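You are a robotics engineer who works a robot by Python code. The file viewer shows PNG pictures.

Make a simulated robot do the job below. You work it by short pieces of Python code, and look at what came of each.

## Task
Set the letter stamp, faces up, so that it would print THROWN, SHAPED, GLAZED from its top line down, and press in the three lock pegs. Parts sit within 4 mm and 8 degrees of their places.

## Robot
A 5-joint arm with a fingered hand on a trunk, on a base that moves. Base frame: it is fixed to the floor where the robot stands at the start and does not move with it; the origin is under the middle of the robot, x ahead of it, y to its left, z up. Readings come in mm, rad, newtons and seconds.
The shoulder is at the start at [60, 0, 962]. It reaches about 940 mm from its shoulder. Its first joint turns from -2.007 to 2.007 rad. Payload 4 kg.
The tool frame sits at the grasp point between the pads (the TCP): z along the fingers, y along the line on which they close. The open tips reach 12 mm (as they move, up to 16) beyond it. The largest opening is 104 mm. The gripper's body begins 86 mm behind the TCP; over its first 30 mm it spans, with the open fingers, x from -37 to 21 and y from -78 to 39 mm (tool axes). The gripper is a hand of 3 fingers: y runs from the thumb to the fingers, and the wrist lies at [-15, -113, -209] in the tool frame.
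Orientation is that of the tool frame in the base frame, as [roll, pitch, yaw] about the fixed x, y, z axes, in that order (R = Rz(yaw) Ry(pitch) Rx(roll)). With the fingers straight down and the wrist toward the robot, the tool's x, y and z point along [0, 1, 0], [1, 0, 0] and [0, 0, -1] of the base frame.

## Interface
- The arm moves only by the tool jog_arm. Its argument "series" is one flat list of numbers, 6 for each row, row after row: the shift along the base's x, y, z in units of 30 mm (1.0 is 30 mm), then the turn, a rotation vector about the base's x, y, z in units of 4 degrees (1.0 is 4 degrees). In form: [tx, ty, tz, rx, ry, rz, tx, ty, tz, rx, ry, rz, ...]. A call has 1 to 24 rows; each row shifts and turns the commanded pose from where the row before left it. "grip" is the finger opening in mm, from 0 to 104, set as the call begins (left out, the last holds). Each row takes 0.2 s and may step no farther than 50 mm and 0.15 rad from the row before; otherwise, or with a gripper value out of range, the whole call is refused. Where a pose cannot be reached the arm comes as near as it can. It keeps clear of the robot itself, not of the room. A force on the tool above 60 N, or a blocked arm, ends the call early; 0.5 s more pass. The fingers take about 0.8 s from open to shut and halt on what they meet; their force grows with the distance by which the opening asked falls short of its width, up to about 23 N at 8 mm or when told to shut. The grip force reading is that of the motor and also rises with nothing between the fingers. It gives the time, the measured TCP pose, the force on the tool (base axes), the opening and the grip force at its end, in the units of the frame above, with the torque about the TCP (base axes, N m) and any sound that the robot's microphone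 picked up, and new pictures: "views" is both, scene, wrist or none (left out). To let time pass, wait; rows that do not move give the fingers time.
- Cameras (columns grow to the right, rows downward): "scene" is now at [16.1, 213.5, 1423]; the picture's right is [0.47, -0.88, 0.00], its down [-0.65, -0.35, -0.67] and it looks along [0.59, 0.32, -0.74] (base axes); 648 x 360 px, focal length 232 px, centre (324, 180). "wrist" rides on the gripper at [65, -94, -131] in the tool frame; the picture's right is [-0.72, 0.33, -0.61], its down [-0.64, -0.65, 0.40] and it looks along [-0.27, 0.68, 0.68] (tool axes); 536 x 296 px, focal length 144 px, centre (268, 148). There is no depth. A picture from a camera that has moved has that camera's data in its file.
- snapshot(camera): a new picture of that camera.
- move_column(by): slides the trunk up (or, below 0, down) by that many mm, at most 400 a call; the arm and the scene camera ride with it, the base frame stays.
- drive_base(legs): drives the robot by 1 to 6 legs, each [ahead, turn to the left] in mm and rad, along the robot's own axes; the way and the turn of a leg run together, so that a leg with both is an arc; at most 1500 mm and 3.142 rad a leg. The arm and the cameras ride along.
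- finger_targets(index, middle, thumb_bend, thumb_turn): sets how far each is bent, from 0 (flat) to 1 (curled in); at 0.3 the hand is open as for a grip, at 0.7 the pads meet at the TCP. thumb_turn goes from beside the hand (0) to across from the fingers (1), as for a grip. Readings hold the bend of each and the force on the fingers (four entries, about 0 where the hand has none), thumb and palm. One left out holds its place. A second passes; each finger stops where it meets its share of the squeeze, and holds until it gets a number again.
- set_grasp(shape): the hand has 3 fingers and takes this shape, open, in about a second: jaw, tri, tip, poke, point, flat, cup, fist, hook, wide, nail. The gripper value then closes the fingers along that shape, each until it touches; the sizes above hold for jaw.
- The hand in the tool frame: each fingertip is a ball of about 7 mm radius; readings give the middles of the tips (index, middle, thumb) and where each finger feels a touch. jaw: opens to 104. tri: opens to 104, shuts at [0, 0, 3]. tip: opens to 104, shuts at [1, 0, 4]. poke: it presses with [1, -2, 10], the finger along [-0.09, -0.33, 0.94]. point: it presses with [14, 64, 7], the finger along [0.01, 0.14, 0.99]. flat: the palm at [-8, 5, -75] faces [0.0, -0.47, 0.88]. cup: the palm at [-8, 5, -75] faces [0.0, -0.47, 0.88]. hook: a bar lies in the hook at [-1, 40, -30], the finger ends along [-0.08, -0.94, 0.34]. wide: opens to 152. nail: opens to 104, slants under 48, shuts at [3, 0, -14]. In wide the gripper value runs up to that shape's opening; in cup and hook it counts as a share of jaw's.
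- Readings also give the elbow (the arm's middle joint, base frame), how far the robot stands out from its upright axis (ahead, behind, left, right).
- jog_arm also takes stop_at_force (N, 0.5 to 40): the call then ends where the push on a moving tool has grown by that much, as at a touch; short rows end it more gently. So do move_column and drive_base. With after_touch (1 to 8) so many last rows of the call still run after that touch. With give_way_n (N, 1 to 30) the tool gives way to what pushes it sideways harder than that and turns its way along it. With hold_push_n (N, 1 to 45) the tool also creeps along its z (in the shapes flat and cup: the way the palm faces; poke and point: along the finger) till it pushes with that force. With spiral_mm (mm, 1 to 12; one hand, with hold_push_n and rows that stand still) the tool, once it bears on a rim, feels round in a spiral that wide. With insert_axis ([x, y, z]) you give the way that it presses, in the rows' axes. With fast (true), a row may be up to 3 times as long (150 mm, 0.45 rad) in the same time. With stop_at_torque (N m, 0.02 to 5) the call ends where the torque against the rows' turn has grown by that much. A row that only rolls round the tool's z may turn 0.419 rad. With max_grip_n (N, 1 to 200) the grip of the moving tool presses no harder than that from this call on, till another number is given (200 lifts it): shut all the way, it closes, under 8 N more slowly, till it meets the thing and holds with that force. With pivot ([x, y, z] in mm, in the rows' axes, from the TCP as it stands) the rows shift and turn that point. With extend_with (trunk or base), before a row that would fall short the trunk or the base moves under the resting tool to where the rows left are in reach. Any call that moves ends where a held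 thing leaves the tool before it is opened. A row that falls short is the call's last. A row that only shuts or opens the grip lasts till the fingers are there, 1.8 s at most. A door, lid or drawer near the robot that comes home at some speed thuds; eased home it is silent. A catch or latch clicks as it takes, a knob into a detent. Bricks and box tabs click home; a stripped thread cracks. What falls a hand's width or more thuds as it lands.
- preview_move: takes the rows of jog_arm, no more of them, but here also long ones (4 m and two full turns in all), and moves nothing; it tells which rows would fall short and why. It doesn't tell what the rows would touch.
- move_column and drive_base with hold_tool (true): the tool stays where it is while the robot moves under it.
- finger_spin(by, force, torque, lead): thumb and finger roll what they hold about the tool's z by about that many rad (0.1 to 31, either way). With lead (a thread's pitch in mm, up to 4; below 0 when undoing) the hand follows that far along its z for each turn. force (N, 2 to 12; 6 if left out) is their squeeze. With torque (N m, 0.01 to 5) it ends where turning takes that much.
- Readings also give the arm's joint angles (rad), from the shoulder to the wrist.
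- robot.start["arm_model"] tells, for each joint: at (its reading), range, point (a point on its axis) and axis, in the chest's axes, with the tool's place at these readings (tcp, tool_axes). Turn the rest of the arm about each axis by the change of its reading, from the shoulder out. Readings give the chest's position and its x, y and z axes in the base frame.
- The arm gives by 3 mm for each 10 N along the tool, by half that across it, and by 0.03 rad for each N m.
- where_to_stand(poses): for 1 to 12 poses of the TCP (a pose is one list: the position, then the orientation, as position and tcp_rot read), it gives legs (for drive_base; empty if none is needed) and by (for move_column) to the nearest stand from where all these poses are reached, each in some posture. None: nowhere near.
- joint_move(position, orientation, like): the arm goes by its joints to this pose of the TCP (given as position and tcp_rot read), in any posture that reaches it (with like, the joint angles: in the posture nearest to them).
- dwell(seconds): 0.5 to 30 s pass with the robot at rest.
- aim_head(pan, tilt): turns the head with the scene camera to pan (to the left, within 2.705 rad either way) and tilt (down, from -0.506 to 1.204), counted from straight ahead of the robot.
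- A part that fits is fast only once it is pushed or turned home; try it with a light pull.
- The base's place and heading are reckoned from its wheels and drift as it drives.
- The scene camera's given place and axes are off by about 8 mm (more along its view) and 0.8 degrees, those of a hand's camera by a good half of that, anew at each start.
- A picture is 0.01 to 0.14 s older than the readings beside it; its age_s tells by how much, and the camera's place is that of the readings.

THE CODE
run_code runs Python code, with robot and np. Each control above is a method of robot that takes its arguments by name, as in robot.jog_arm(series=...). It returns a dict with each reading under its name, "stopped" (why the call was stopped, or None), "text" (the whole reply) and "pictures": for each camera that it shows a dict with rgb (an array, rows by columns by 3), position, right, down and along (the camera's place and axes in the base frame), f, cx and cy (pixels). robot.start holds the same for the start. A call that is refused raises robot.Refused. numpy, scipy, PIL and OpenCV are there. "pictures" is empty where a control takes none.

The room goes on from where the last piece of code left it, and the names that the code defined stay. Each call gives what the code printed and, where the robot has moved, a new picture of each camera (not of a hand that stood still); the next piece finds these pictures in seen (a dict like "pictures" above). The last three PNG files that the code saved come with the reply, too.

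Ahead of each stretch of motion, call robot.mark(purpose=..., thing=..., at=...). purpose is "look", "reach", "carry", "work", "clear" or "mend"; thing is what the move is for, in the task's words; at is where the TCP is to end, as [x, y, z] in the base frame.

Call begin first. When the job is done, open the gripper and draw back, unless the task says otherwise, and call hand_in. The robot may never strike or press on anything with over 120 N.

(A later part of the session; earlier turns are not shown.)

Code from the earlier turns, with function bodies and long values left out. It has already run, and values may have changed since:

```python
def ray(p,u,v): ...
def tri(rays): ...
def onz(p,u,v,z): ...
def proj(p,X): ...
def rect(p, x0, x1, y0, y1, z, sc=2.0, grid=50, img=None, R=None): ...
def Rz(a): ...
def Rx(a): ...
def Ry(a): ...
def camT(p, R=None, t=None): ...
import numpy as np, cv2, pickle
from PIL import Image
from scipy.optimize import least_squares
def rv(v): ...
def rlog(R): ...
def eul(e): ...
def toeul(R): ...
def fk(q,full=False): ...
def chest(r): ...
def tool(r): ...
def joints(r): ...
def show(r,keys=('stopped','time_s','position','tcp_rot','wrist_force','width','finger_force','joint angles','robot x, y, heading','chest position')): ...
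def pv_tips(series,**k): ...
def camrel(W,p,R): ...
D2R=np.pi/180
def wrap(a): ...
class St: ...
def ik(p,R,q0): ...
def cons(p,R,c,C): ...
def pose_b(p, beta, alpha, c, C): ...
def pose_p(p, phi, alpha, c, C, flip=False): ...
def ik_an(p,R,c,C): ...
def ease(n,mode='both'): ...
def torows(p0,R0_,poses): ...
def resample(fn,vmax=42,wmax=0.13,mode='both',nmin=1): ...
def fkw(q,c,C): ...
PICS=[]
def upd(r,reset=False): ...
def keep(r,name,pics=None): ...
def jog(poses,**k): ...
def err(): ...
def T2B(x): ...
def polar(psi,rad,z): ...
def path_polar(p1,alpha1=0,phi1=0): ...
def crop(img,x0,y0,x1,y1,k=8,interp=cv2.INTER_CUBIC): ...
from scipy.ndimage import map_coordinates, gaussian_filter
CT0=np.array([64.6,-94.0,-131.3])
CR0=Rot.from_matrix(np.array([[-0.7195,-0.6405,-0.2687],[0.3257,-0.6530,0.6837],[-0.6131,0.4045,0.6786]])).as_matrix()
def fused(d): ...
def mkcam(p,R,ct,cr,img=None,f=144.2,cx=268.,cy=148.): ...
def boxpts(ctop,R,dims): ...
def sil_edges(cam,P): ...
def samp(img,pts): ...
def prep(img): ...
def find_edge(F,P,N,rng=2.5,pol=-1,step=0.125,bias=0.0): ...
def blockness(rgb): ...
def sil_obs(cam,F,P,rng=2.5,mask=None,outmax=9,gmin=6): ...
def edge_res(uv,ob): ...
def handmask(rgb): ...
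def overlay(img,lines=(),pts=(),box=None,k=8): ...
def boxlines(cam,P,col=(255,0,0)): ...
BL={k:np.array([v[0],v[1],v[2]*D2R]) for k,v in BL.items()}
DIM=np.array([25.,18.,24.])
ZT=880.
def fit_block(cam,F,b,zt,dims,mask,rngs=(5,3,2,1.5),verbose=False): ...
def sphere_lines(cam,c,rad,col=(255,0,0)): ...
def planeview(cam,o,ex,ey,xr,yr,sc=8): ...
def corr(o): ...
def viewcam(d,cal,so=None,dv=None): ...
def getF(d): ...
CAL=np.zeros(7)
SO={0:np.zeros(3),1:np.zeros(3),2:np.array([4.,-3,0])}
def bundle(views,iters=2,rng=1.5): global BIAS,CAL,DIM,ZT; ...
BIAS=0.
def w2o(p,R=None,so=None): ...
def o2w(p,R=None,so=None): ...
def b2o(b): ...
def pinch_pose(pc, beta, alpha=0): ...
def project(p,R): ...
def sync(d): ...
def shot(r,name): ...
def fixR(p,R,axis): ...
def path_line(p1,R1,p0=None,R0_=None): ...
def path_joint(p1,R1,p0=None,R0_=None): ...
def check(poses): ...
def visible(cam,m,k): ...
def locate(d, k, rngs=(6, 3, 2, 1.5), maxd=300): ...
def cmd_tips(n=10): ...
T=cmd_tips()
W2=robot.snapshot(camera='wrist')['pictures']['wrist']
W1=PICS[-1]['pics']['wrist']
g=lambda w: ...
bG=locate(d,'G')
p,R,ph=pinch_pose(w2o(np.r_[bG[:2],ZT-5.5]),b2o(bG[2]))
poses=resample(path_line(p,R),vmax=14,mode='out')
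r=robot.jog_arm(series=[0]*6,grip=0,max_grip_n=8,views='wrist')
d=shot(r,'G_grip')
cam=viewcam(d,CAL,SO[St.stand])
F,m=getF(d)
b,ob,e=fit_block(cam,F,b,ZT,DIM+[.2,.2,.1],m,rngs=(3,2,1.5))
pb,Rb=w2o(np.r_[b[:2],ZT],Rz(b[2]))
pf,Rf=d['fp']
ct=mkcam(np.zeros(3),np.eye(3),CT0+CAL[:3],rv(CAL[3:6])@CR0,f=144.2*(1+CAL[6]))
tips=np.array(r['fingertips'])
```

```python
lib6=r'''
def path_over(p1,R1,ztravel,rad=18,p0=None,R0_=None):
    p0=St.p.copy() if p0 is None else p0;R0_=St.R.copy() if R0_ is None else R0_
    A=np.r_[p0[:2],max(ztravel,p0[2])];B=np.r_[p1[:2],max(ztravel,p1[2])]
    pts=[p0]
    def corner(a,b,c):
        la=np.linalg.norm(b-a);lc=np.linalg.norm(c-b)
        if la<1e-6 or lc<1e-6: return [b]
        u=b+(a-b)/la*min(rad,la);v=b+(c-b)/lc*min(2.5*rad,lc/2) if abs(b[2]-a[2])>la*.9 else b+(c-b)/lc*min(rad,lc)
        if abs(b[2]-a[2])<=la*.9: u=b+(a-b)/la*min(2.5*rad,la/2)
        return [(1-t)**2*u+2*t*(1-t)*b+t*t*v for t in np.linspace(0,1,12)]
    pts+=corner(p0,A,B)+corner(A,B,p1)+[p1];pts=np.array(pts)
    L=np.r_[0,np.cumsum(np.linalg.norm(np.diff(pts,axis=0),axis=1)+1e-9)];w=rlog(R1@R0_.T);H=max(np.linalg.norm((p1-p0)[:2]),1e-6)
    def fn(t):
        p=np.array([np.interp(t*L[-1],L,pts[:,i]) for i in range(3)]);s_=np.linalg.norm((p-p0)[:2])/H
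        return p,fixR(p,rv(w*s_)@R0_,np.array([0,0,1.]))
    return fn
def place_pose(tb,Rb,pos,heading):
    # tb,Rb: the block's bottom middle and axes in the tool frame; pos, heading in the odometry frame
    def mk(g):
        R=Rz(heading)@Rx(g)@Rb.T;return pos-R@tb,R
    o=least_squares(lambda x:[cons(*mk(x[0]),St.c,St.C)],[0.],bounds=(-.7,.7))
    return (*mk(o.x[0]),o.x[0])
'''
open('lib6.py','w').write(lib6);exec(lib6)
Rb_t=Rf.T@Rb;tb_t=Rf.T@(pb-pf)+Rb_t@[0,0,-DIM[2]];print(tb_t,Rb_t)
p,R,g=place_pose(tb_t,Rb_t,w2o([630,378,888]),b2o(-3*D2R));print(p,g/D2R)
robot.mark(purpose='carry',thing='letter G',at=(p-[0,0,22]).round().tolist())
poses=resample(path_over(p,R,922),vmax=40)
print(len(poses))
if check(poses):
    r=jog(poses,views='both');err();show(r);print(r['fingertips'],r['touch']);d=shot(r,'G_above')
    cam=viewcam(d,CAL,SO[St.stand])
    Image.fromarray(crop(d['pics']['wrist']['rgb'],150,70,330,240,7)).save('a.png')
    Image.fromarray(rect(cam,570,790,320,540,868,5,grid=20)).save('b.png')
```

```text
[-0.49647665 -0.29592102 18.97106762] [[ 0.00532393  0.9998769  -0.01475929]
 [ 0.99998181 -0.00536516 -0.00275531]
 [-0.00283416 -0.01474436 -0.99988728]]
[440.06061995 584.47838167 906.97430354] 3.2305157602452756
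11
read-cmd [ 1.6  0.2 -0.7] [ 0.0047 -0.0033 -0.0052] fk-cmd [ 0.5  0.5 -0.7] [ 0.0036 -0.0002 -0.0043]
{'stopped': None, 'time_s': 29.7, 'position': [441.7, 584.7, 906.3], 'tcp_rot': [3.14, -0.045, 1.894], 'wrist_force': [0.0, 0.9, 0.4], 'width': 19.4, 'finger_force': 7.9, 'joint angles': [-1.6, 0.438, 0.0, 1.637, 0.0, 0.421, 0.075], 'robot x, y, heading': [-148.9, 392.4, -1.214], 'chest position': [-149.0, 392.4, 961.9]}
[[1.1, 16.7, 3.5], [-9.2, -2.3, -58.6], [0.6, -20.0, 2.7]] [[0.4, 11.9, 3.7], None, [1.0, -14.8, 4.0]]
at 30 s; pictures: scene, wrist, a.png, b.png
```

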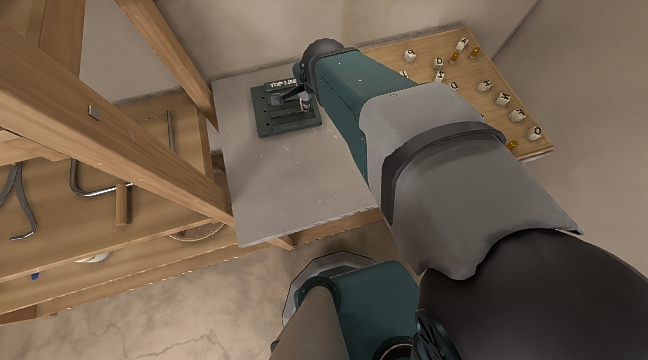

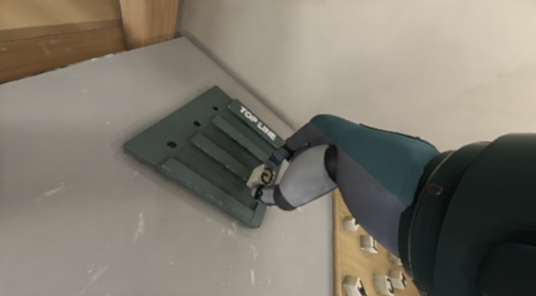

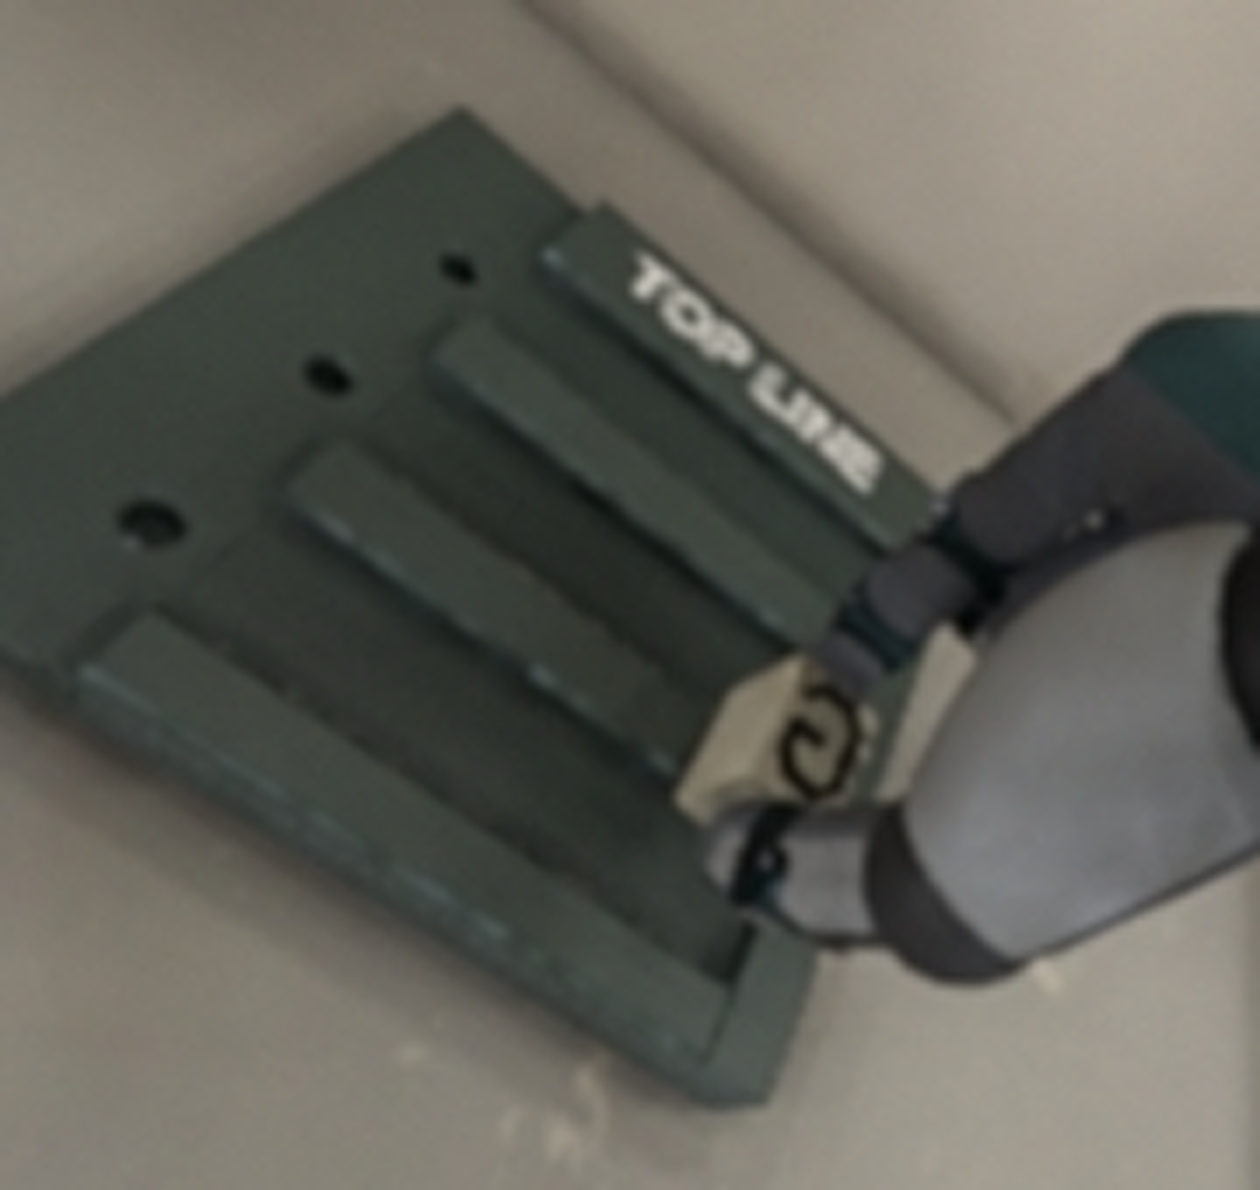

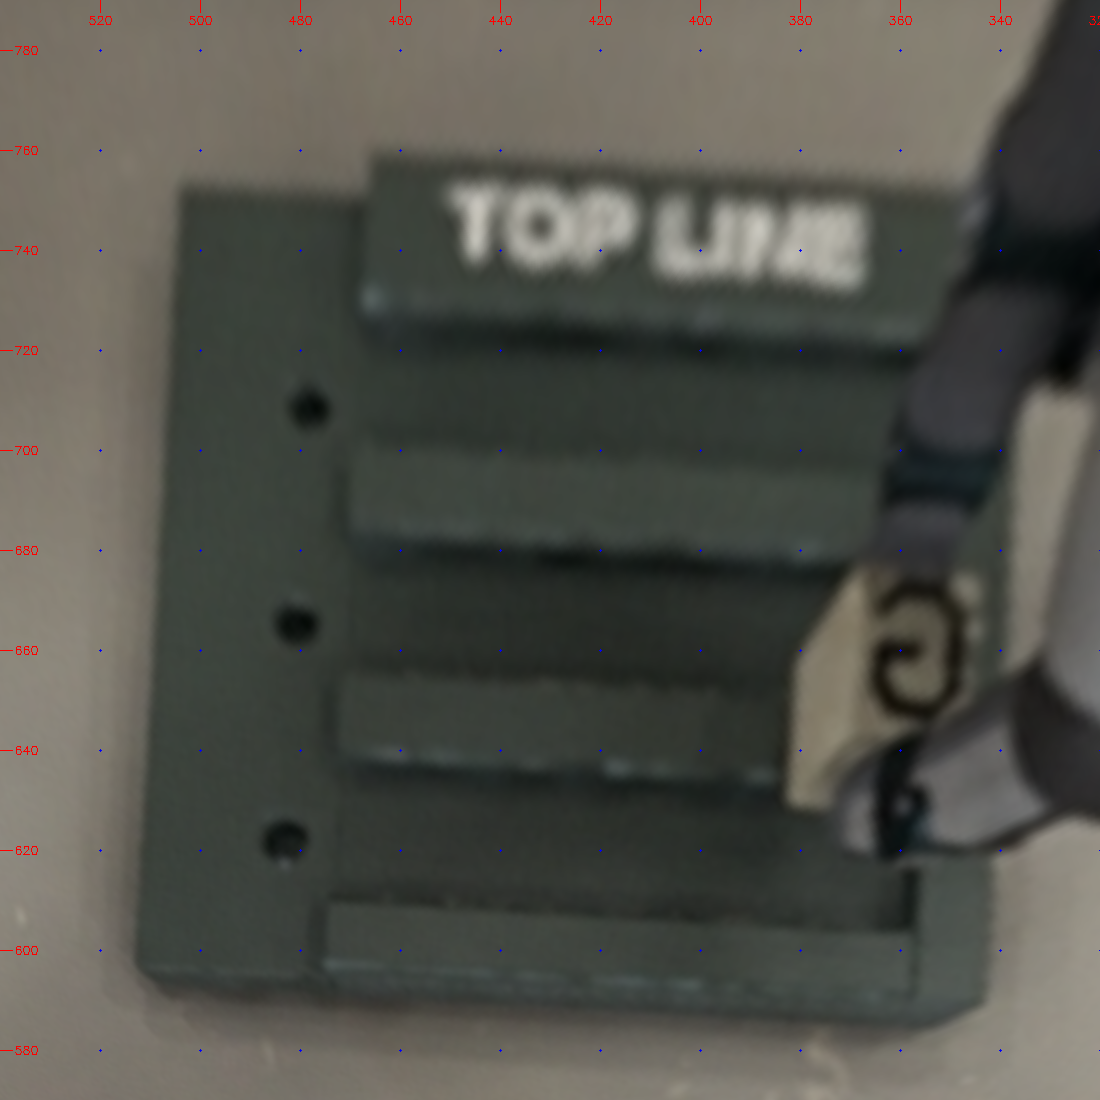

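```python
lib7=r'''
SK=['u','v','z','th','P','cw','hw','tp','xn','xf','yl','yr','yw','yh']
def s2w(sp,X): return np.asarray(X,float)@Rz(sp['th']).T+[sp['u'],sp['v'],sp['z']]
def stamp_edges(sp):
    P,cw,hw,tp,xn,xf,yl,yr,yw=[sp[k] for k in SK[4:13]]
    E={}  # name: (A,B,direction of the brighter side, weight)
    E['left']=([xn,yl,0],[xf,yl,0],[0,1,0],1)
    E['farp']=([xf,yw+12,0],[xf,yl,0],[1,0,0],1)
    E['farw']=([xf,yr,hw],[xf,yw,hw],[1,0,0],1)
    E['right']=([xn,yr,hw],[xf,yr,hw],[0,-1,0],1)
    E['nearb']=([xn,yr,-tp],[xn,yl,-tp],[-1,0,0],.4)
    E['vert']=([xn,yr,-tp],[xn,yr,hw],[-1,-1,0],1)
    E['vertl']=([xn,yl,-tp],[xn,yl,0],[-1,1,0],.5)
    for i in(-1,0,1):
        E['n%d'%i]=([i*P-cw/2,2,hw],[i*P-cw/2,yw-3,hw],[-1,0,0],.7)
        E['f%d'%i]=([i*P+cw/2,2,hw],[i*P+cw/2,yw-3,hw],[1,0,0],.3)
        E['e%d'%i]=([i*P-cw/2+2,0,hw],[i*P+cw/2-2,0,hw],[0,-1,0],.7)
    return E
def gray(d):
    if 'G' not in d:
        g=d['pics']['wrist']['rgb'].astype(float).mean(2);d['G']=prep(g);d['g']=g
    return d['G']
def occl(d):
    # hand, and whatever is not stamp-coloured near it (blocks, pegs)
    F,m=getF(d);im=gaussian_filter(d['pics']['wrist']['rgb'].astype(float),(.6,.6,0))
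    m=m.copy();m=cv2.fillPoly(m.astype(np.uint8),[np.array([[243,186],[243,172],[256,158],[275,148],[310,108],[536,108],[536,296],[400,296],[335,200],[290,218],[262,222],[243,212]])],1)>0 if not d.get('nohand') else m
    return m
def stamp_obs(d,cam,sp,rng,m,skip=()):
    G=gray(d);out=[]
    for k,(A,B,n,w) in stamp_edges(sp).items():
        if k in skip: continue
        A,B=s2w(sp,A),s2w(sp,B);n=Rz(sp['th'])@n
        cl=Rz(-sp['th'])@(cam['position']-[sp['u'],sp['v'],sp['z']])
        if k=='left' and cl[1]>sp['yl']: continue
        if k=='vertl' and cl[1]>sp['yl']: continue
        if k in('right','vert') and cl[1]<sp['yr']+5: continue
        if k[0]=='e' and cl[1]<20: continue
        if k in('farp','farw') and cl[0]>sp['xf']: continue
        if k in('nearb','vert','vertl') and cl[0]>sp['xn']: continue
        if k[0] in 'nf' and k[-1].isdigit() and cl[0]>A[0]-sp['u']-15: continue
        if min((A-cam['position'])@cam['along'],(B-cam['position'])@cam['along'])<20: continue
        a,b=proj(cam,A),proj(cam,B);L=np.linalg.norm(b-a)
        if L<6: continue
        t=(b-a)/L;N=np.array([t[1],-t[0]]);sg=np.sign(N@(proj(cam,(A+B)/2+n)-proj(cam,(A+B)/2)));N=N*sg
        Q=a+np.linspace(2,L-2,max(2,int(min(L,400)/1.5)))[:,None]*t
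        Q=Q[(Q[:,0]>5)&(Q[:,0]<531)&(Q[:,1]>5)&(Q[:,1]<291)]
        if not len(Q): continue
        Q=Q[~m[Q[:,1].astype(int),Q[:,0].astype(int)]]
        if not len(Q): continue
        inner=k[-1].isdigit()
        X,g,ok=find_edge(G,Q,np.tile(N,(len(Q),1)),min(rng,2.) if inner else rng,pol=1)
        ok&=g>(2 if inner else 6)
        if ok.sum()>=2: out.append((k,X[ok],sg,w))
    return out
def hole_obs(d,cam,sp,m,rng=3):
    gray(d);g=d['g'];out=[]
    for i in(-1,0,1):
        if i in PEGGED: continue
        X=s2w(sp,[i*sp['P'],sp['yh'],0])
        if (X-cam['position'])@cam['along']<20: continue
        c=proj(cam,X)
        if not(10<c[0]<526 and 10<c[1]<286) or m[int(c[1]),int(c[0])]: continue
        J=np.stack([proj(cam,X+e)-c for e in np.eye(3)[:2]],1);Ji=np.linalg.inv(J)
        yy,xx=np.mgrid[int(c[1])-10:int(c[1])+11,int(c[0])-10:int(c[0])+11];pt=np.stack([xx+.5,yy+.5],-1);gg=g[yy,xx]
        for it in range(5):
            rr=np.linalg.norm((pt-c)@Ji.T,axis=-1);px=np.linalg.norm(pt-c,axis=-1)
            ins=(rr<(6.5 if it>1 else 8))|(px<3);ring=(rr>7)&(rr<11)&(px>3)
            if ring.sum()<4: break
            bg=np.median(gg[ring]);w=np.clip(bg-gg-3,0,.45*bg)*ins
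            if w.sum()<20: break
            c=(pt*w[...,None]).sum((0,1))/w.sum()
        else: out.append((i,c))
    return out
PEGGED=set()
def stamp_res(cam,sp,obs,hobs):
    E=stamp_edges(sp);res=[]
    for k,X,sg,w in obs:
        a,b=proj(cam,s2w(sp,E[k][:2]));t=(b-a)/np.linalg.norm(b-a)
        e=sg*((X[:,0]-a[0])*t[1]-(X[:,1]-a[1])*t[0])
        res.append(w*np.sign(e)*np.sqrt(2*0.09*(np.sqrt(1+e*e/0.09)-1))/0.25/np.sqrt(max(1,len(X)/5)))
    for i,c in hobs: res.append((proj(cam,s2w(sp,[i*sp['P'],sp['yh'],0]))-c)/0.25)
    return np.concatenate(res) if res else np.zeros(0)
def stamp_lines(cam,sp):
    L=[]
    for k,(A,B,n,w) in stamp_edges(sp).items():
        A,B=s2w(sp,A),s2w(sp,B)
        if min((A-cam['position'])@cam['along'],(B-cam['position'])@cam['along'])>20: L.append((proj(cam,A),proj(cam,B),(255,60,60)))
    th=np.linspace(0,2*np.pi,17)
    for i in(-1,0,1):
        uv=proj(cam,s2w(sp,np.stack([i*sp['P']+4*np.cos(th),sp['yh']+4*np.sin(th),0*th],1)));L+=[(uv[j],uv[j+1],(255,255,0)) for j in range(16)]
    return L
'''
open('lib7.py','w').write(lib7);exec(lib7)
SP=dict(u=660.,v=358.,z=866.,th=-3.2*D2R,P=43.6,cw=27.5,hw=6.,tp=13.,xn=-74.,xf=86.,yl=151.,yr=-14.,yw=114.,yh=123.)
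SV=[d for d in PICS if d['name'] in('swing1','swing2','stand2','G_hover','G_down','G_above')]
def fit_stamp_all(views,rngs=(4,2.5,1.5,1.5),skip=()):
    for rng in rngs:
        cams=[viewcam(d,CAL,SO[d['stand']],d['dv']) for d in views]
        O=[(stamp_obs(d,c,SP,rng,occl(d),skip),hole_obs(d,c,SP,occl(d))) for d,c in zip(views,cams)]
        x0=np.r_[[SP[k] for k in SK],np.ravel([d['dv'] for d in views])];dv0=np.array([d['dv']*(len(d['use'])>0) for d in views])
        def f(x):
            sp=dict(zip(SK,x));dv=x[len(SK):].reshape(-1,6)
            return np.concatenate([stamp_res(viewcam(d,CAL,SO[d['stand']],dv[i]),sp,*O[i]) for i,d in enumerate(views)]+[((dv-dv0)/[.6,.6,.6,.0012,.0012,.0012]).ravel(),(x[:14]-x0[:14])*.01])
        o=least_squares(f,x0,x_scale='jac');SP.update(zip(SK,o.x))
        for i,d in enumerate(views): d['dvs']=o.x[len(SK):].reshape(-1,6)[i]
    sd=np.sqrt(np.diag(np.linalg.inv(o.jac.T@o.jac)))
    print({k:(round(float(SP[k]),3),round(float(sd[i]),2)) for i,k in enumerate(SK)},np.sqrt(np.mean(o.fun**2)))
    return O
O=fit_stamp_all(SV)
for d,o in zip(SV,O): print(d['name'],d['dvs'].round(4),[(k,len(X)) for k,X,_,_ in o[0]],len(o[1]))
def show_stamp(d,o,fn,box,k):
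    cam=viewcam(d,CAL,SO[d['stand']],d['dvs'])
    Image.fromarray(overlay(np.clip(d['pics']['wrist']['rgb']*1.6,0,255).astype(np.uint8),stamp_lines(cam,SP),[x for _,X,_,_ in o[0] for x in X]+[c for _,c in o[1]],box,k)).save(fn)
show_stamp(SV[-1],O[-1],'a.png',(115,75,300,235),7);show_stamp(SV[1],O[1],'b.png',(210,85,310,185),8);show_stamp(SV[0],O[0],'c.png',(0,0,200,80),6)
```

```text
{'u': (659.92, 3.63), 'v': (358.852, 57.64), 'z': (865.233, 1.37), 'th': (-0.059, 0.0), 'P': (44.301, 0.35), 'cw': (27.59, 0.39), 'hw': (7.524, 0.29), 'tp': (14.011, 0.92), 'xn': (-74.36, 0.68), 'xf': (88.468, 0.67), 'yl': (151.702, 57.74), 'yr': (-13.991, 100.0), 'yw': (114.006, 100.0), 'yh': (122.477, 57.74)} 0.280852000307405
swing1 [-1.130e-02  8.910e-02  5.427e-01 -2.000e-04 -4.000e-04  5.000e-04] [('farw', 42), ('nearb', 25), ('n-1', 39), ('f-1', 38), ('n0', 38), ('f0', 37), ('n1', 37), ('f1', 37)] 0
swing2 [-0.0995 -0.0644 -0.1838 -0.0002  0.0004 -0.0002] [('left', 35), ('farp', 5), ('farw', 13), ('nearb', 29)] 0
stand2 [-0.0412  0.0057 -0.1499 -0.0003  0.0004  0.0003] [('farw', 8), ('f1', 5)] 0
G_hover [ 3.860e-01 -1.950e-02 -6.388e-01  4.000e-04  2.000e-04 -4.000e-04] [('nearb', 8), ('f-1', 6)] 0
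G_down [-4.435e-01  2.240e-02 -3.270e-01 -3.000e-04  1.000e-04  4.000e-04] [('nearb', 2)] 0
G_above [ 1.040e-01 -5.700e-02  5.741e-01 -1.000e-04 -3.000e-04  2.000e-04] [('left', 76), ('farp', 10), ('farw', 43), ('nearb', 97), ('vertl', 3), ('n-1', 41), ('f-1', 27), ('n0', 32), ('f0', 9), ('n1', 3)] 3
at 30 s; pictures: a.png, b.png, c.png
```

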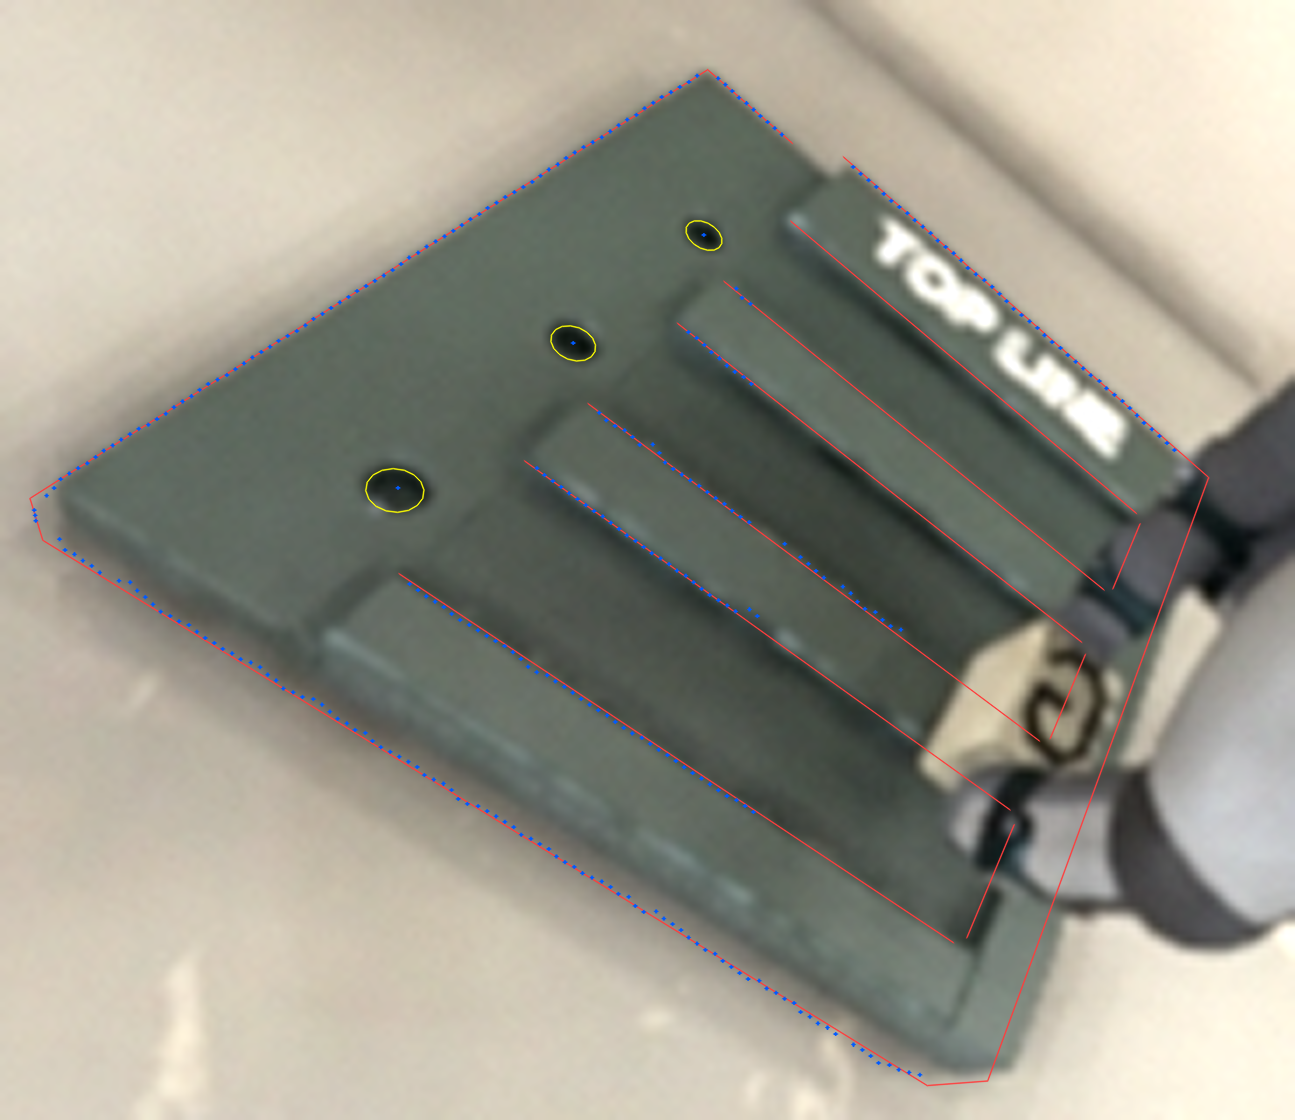

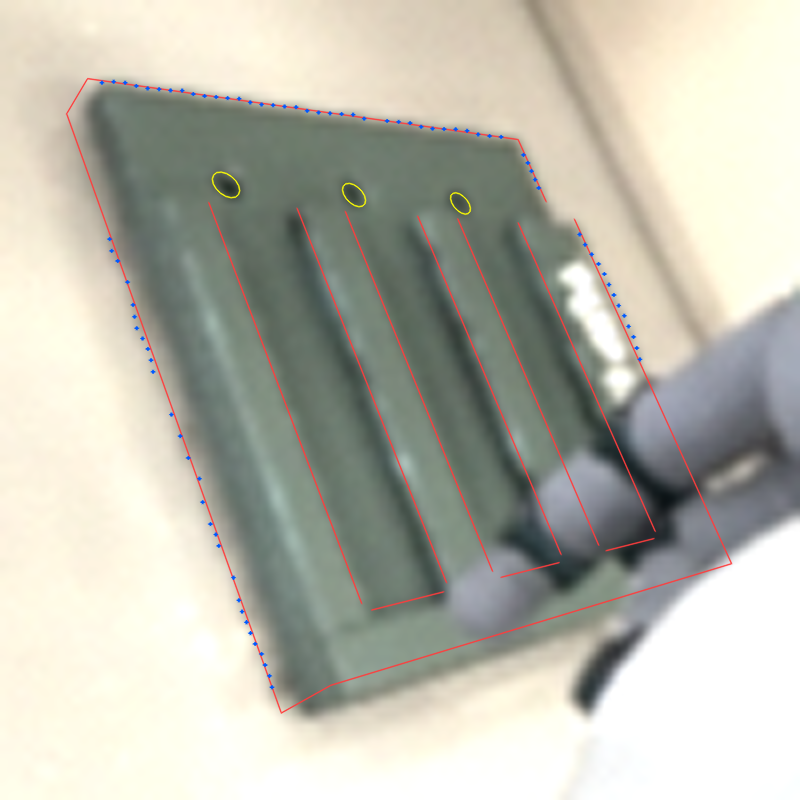

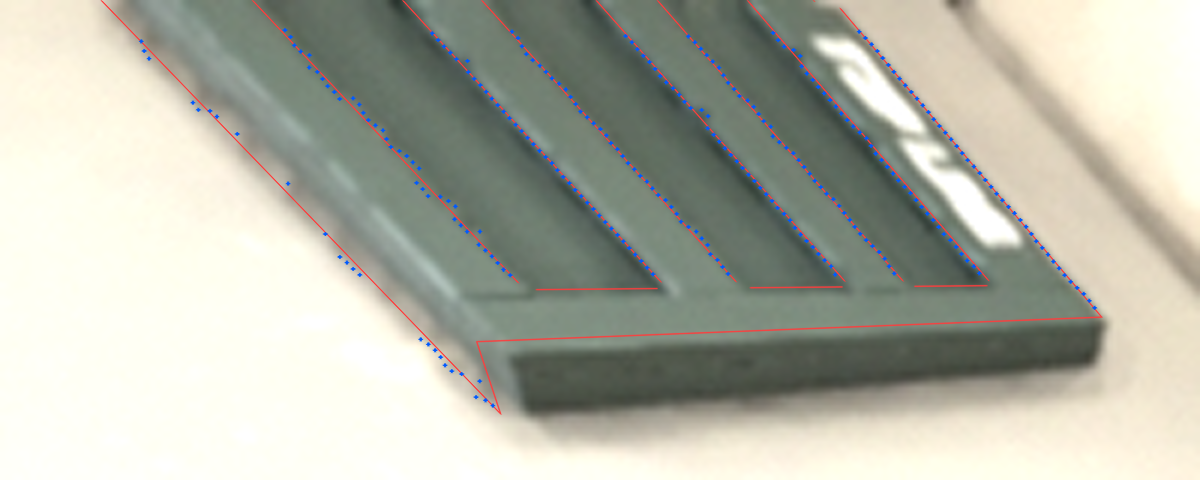

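```python
lib8=r'''
def toolcam(img=None): return mkcam(np.zeros(3),np.eye(3),CT0+CAL[:3],rv(CAL[3:6])@CR0,img,f=144.2*(1+CAL[6]))
def fillhull(m,pts):
    cv2.fillConvexPoly(m,np.round((cv2.convexHull(np.asarray(pts,np.float32))[:,0]-.5)*16).astype(np.int32),1,cv2.LINE_8,4)
def geomask(d):
    if 'gm' in d: return d['gm']
    m=np.zeros((296,536),np.uint8);ct=toolcam();tips=np.array(d['r']['fingertips'])
    cv2.fillPoly(m,[np.array([(273,190),(280,176),(279,166),(284,150),(283,135),(308,112),(325,111),(440,135),(536,128),(536,296),(405,296),(395,260),(350,222),(335,192),(290,219),(274,208)])],1)
    circ=lambda c,r:np.array([l[0] for l in sphere_lines(ct,c,r)])
    fillhull(m,np.r_[circ(tips[2],10.0),[(273,185),(273,208),(285,218),(298,215)]])
    fillhull(m,np.r_[circ(tips[0],8.5),[(283,136),(297,126),(303,150),(288,155)]])
    d['gm']=m>0;return d['gm']
def getF(d):
    if 'F' not in d: d['F']=prep(blockness(d['pics']['wrist']['rgb']))
    return d['F'],geomask(d)
def boxmask(cam,P,dil=2):
    m=np.zeros((296,536),np.uint8)
    if ((P-cam['position'])@cam['along']).min()>20: fillhull(m,proj(cam,P))
    return cv2.dilate(m,cv2.getStructuringElement(cv2.MORPH_ELLIPSE,(2*dil+1,2*dil+1)))>0 if dil else m>0
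def heldpts(h): return boxpts(h[0]+h[1]@[0,0,DIM[2]],h[1],DIM)
PLACED={}   # name: (x,y,yaw) in the stamp frame
def placedpts(k,sp=None,extra=0):
    sp=SP if sp is None else sp;x,y,a=PLACED[k]
    return boxpts(s2w(sp,[x,y,DIM[2]+extra]),Rz(sp['th']+a),DIM+[0,0,extra])
EXTRA=[]
def occl(d,cam=None):
    m=cv2.dilate(geomask(d).astype(np.uint8),np.ones((3,3),np.uint8))>0
    if d.get('held') is not None: m=m|boxmask(toolcam(),heldpts(d['held']),4)
    if d.get('heldpts') is not None: m=m|boxmask(toolcam(),d['heldpts'],4)
    cam=cam or viewcam(d,CAL,SO[d['stand']],d['dv'])
    for k in d.get('placed',[]): m=m|boxmask(cam,placedpts(k,extra=1.5),3)
    for P in d.get('extra',[]): m=m|boxmask(cam,P,3)
    return m
def stamp_edges(sp):
    P,cw,hw,tp,xn,xf,yl,yr,yw=[sp[k] for k in SK[4:13]]
    E={}
    E['left']=([xn+2,yl,0],[xf,yl,0],[0,1,0],1)
    E['farp']=([xf,yw+12,0],[xf,yl,0],[1,0,0],1)
    E['farw']=([xf,yr,hw],[xf,yw-3,hw],[1,0,0],1)
    E['right']=([xn+2,yr,hw],[xf,yr,hw],[0,-1,0],1)
    E['rtop']=([xn+2,yr,hw],[xf,yr,hw],[0,1,0],.6)
    E['vert']=([xn,yr,-tp],[xn,yr,hw],[-1,-1,0],.6)
    E['nearp']=([xn,yw+4,0],[xn,yl,0],[-1,0,0],1)
    E['nearw']=([xn,yr,hw],[xn,yw-3,hw],[-1,0,0],1)
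    for i in(-1,0,1):
        E['n%d'%i]=([i*P-cw/2,2,hw],[i*P-cw/2,yw-3,hw],[-1,0,0],.7)
        E['f%d'%i]=([i*P+cw/2,2,hw],[i*P+cw/2,yw-3,hw],[1,0,0],.4)
        E['e%d'%i]=([i*P-cw/2+1,0,hw],[i*P+cw/2-1,0,hw],[0,-1,0],.7)
    return E
def edge_ok(k,cl,sp):
    if k=='left': return cl[1]<sp['yl']
    if k=='right': return cl[1]>sp['yr']+3
    if k=='rtop': return cl[1]<sp['yr']-40
    if k=='vert': return cl[1]>sp['yr']+3 and cl[0]<sp['xn']
    if k in('farp','farw'): return cl[0]<sp['xf']
    if k in('nearp','nearw'): return cl[0]>sp['xn']+3
    return True
def stamp_obs(d,cam,sp,rng,m,skip=()):
    G=gray(d);out=[]
    cl=Rz(-sp['th'])@(cam['position']-[sp['u'],sp['v'],sp['z']])
    for k,(A,B,n,w) in stamp_edges(sp).items():
        if k in skip or not edge_ok(k,cl,sp): continue
        A,B=s2w(sp,A),s2w(sp,B);n=Rz(sp['th'])@n
        if min((A-cam['position'])@cam['along'],(B-cam['position'])@cam['along'])<20: continue
        a,b=proj(cam,A),proj(cam,B);L=np.linalg.norm(b-a)
        if L<6: continue
        t=(b-a)/L;N=np.array([t[1],-t[0]]);sg=np.sign(N@(proj(cam,(A+B)/2+n)-proj(cam,(A+B)/2)));N=N*sg
        Q=a+np.linspace(1.5,L-1.5,max(2,int(min(L,400)/1.5)))[:,None]*t
        Q=Q[(Q[:,0]>5)&(Q[:,0]<531)&(Q[:,1]>5)&(Q[:,1]<291)]
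        if not len(Q): continue
        Q=Q[~m[Q[:,1].astype(int),Q[:,0].astype(int)]]
        if not len(Q): continue
        inner=k[-1].isdigit()
        if inner and rng>2.6: continue
        X,g,ok=find_edge(G,Q,np.tile(N,(len(Q),1)),min(rng,2.) if inner else rng,pol=1)
        ok&=g>(2 if inner or k=='rtop' else 6)
        if ok.sum()>=2: out.append((k,X[ok],sg,w))
    return out
'''
open('lib8.py','w').write(lib8);exec(lib8)
PICS[-1]['held']=(tb_t,Rb_t)
SP.update(xn=-70.,yr=-15.,v=358.,yl=152.5,yh=123.3,tp=12.)
O=fit_stamp_all(SV,rngs=(3.5,2.5,2.5,1.5,1.5))
for d,o in zip(SV,O): print(d['name'],d['dvs'].round(4),[(k,len(X)) for k,X,_,_ in o[0]],len(o[1]))
show_stamp(SV[-1],O[-1],'a.png',(115,75,300,235),7);show_stamp(SV[1],O[1],'b.png',(210,85,310,185),8);show_stamp(SV[0],O[0],'c.png',(0,0,200,80),6)
```

```text
{'u': (658.867, 0.54), 'v': (355.992, 0.39), 'z': (866.245, 0.59), 'th': (-0.058, 0.0), 'P': (43.828, 0.16), 'cw': (26.738, 0.23), 'hw': (7.415, 0.26), 'tp': (12.001, 100.0), 'xn': (-70.116, 0.4), 'xf': (88.184, 0.3), 'yl': (154.12, 0.48), 'yr': (-14.81, 0.12), 'yw': (114.009, 100.0), 'yh': (125.009, 0.41)} 0.2663790414148287
swing1 [-7.020e-02  1.324e-01  4.397e-01 -4.000e-04  0.000e+00  4.000e-04] [('farw', 43), ('rtop', 65), ('n-1', 37), ('f-1', 39), ('e-1', 14), ('n0', 38), ('f0', 38), ('e0', 10), ('n1', 38), ('f1', 38), ('e1', 8)] 0
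swing2 [-2.102e-01  1.217e-01  5.660e-02 -1.000e-04  4.000e-04 -0.000e+00] [('left', 34), ('farp', 6), ('farw', 10), ('n-1', 36), ('f-1', 30), ('e-1', 4), ('n0', 27), ('f0', 21), ('n1', 18), ('f1', 11)] 3
stand2 [-0.1048  0.1172 -0.1207 -0.0002  0.0005  0.0002] [('farw', 11), ('rtop', 42), ('f1', 7), ('e1', 9)] 0
G_hover [ 1.908e-01 -7.610e-02 -7.316e-01  3.000e-04  4.000e-04 -5.000e-04] [('rtop', 58), ('n-1', 4), ('f-1', 10), ('e-1', 19), ('e0', 4)] 0
G_down [-1.150e-02 -2.341e-01 -2.018e-01 -2.000e-04  1.000e-04 -1.000e-04] [('rtop', 15)] 0
G_above [ 1.025e-01 -8.320e-02  3.753e-01 -3.000e-04 -5.000e-04  6.000e-04] [('left', 71), ('farp', 11), ('farw', 38), ('right', 11), ('vert', 5), ('n-1', 63), ('f-1', 41), ('e-1', 5), ('n0', 40), ('f0', 41), ('n1', 40), ('f1', 39)] 3
at 30 s; pictures: a.png, b.png, c.png
```

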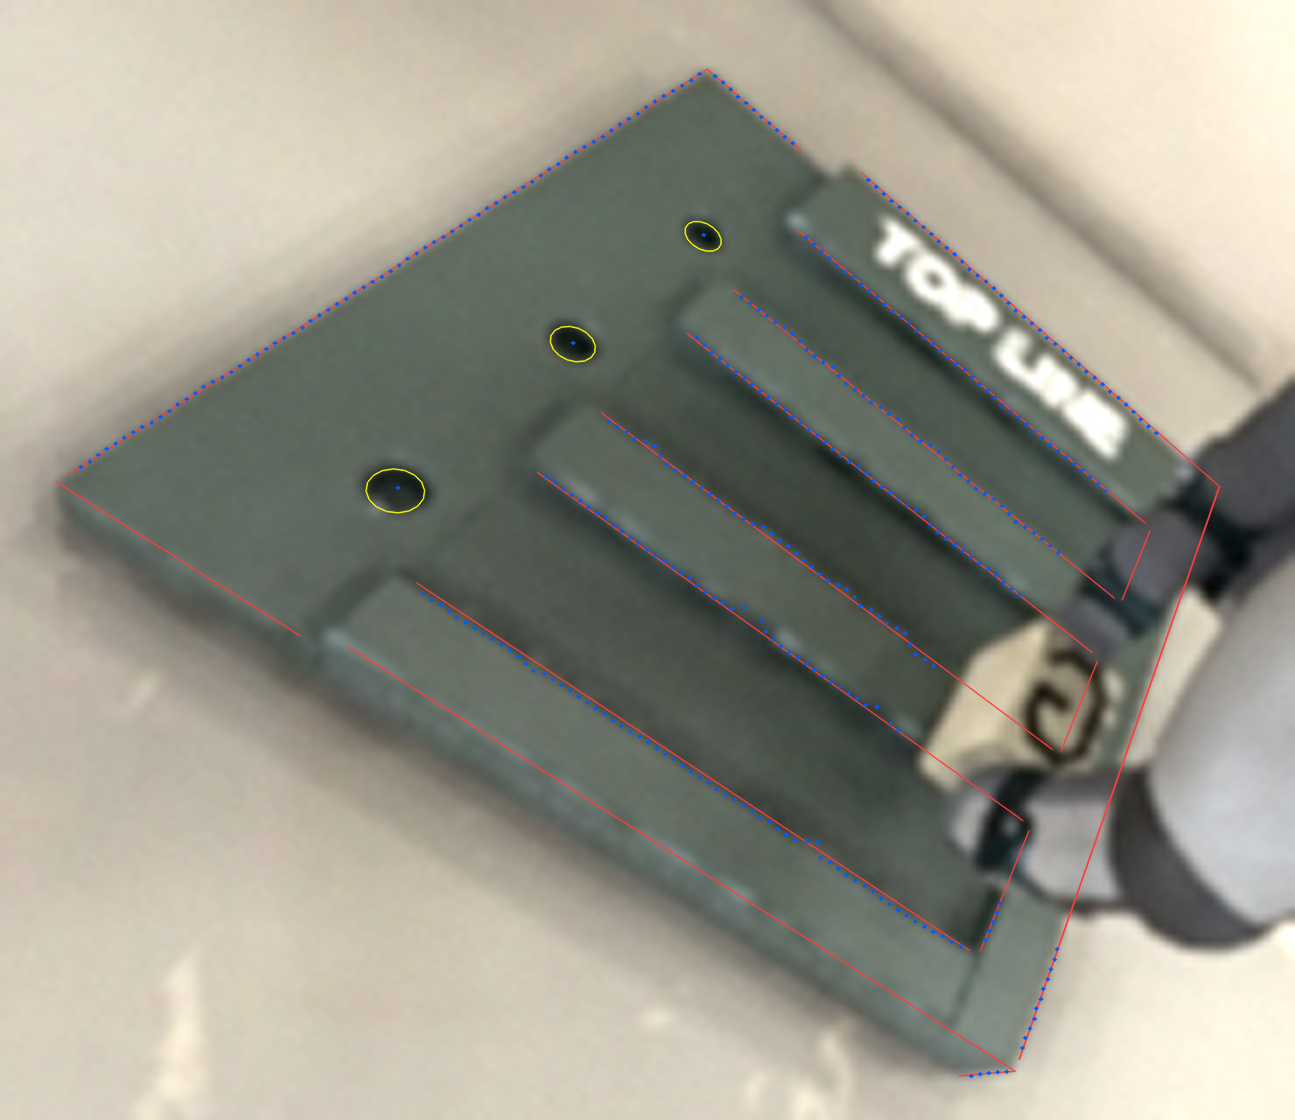

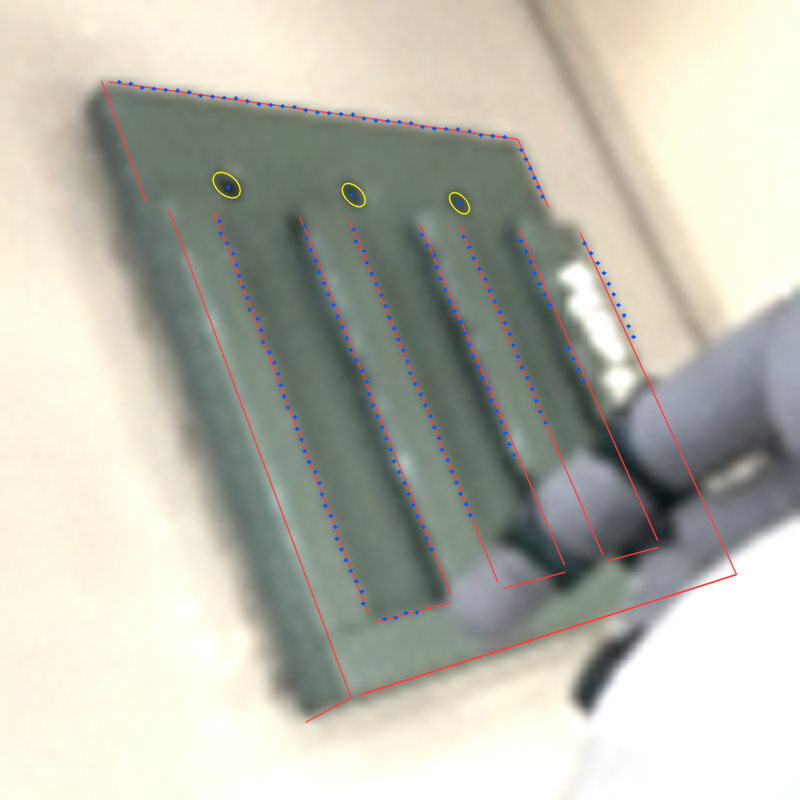

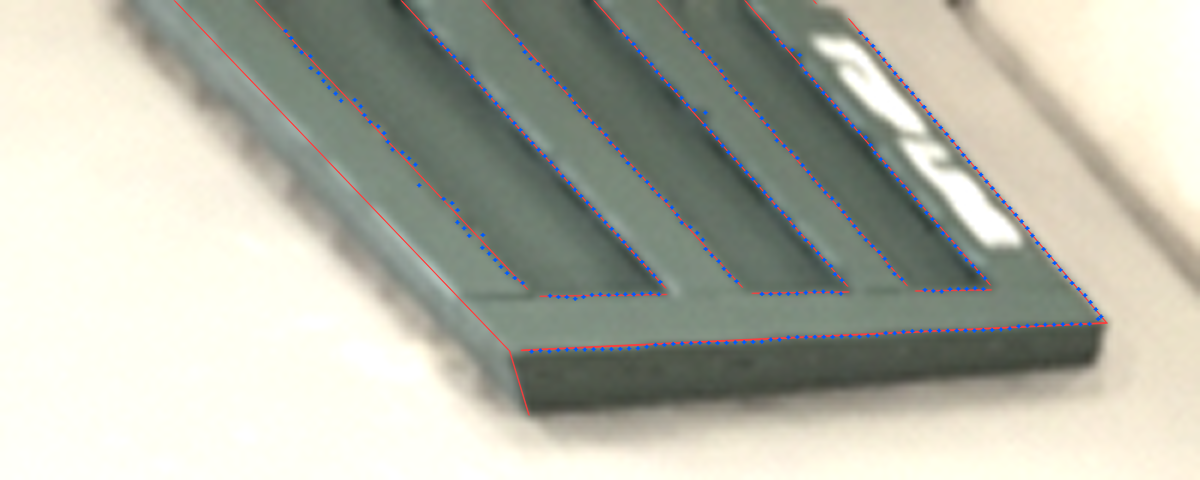

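```python
lib9=r'''
def fit_held(d,h0,sig=(1.5,1.0,0.5,.03,.05,.05),rngs=(2.5,1.5,1.5),bg='dark',save=True):
    # h0=(bottom middle, axes) in the tool frame; returns the refined pair
    rgb=d['pics']['wrist']['rgb'].astype(float);ct=toolcam()
    F=prep(rgb[...,0]) if bg=='dark' else prep(blockness(rgb))
    tips=np.array(d['r']['fingertips']);circ=lambda c,r:np.array([l[0] for l in sphere_lines(ct,c,r)])
    m=np.zeros((296,536),np.uint8)
    fillhull(m,np.r_[circ(tips[2],9.0),[(273,183),(273,208),(285,218),(298,215)]])
    cv2.fillPoly(m,[np.array([(273,190),(279,172),(290,155),(330,150),(330,220),(274,208)])],1)
    if bg!='dark': fillhull(m,np.r_[circ(tips[0],8.0),[(283,136),(297,126),(303,150),(288,155)]])
    m=m>0
    cen=h0[0]+h0[1]@[0,0,DIM[2]-6];x=np.zeros(6)
    mk=lambda x:(cen+x[:3]+rv(x[3:])@(h0[0]-cen),rv(x[3:])@h0[1])
    for rng in rngs:
        ob=sil_obs(ct,F,heldpts(mk(x)),rng,m,outmax=(95 if bg=='dark' else 9),gmin=(10 if bg=='dark' else 5))
        def f(x):
            e=edge_res(proj(ct,heldpts(mk(x))),ob)-(HB if bg=='dark' else BIAS)
            return np.r_[np.sign(e)*np.sqrt(2*0.09*(np.sqrt(1+e*e/0.09)-1))/0.45,x/np.array(sig)]
        o=least_squares(f,x,x_scale=[1,1,1,.05,.05,.05]);x=o.x
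    h=mk(x);sd=np.sqrt(np.diag(np.linalg.inv(o.jac.T@o.jac)))
    print('held shift',x[:3].round(2),'turn deg',(x[3:]/D2R).round(1),'sd',sd[:3].round(2),(sd[3:]/D2R).round(1),'n',len(ob),'rms',round(np.sqrt(np.mean(o.fun[:-6]**2))*.45,2),'bottom',h[0].round(2))
    if save: Image.fromarray(overlay(np.clip(rgb*1.3,0,255).astype(np.uint8),boxlines(ct,heldpts(h)),ob[:,2:4],(230,145,295,215),11)).save('held.png')
    return h
HB=0.1
'''
open('lib9.py','w').write(lib9);exec(lib9)
SP['yw']=116.
H=fit_held(PICS[-1],(tb_t,Rb_t))
```

```text
held shift [ 0.75 -0.1  -0.44] turn deg [-0.2  2.5  0.4] sd [0.33 0.4  0.45] [1.5 1.5 1.1] n 40 rms 0.26 bottom [ 0.91 -0.33 18.51]
at 30 s; pictures: held.png
```

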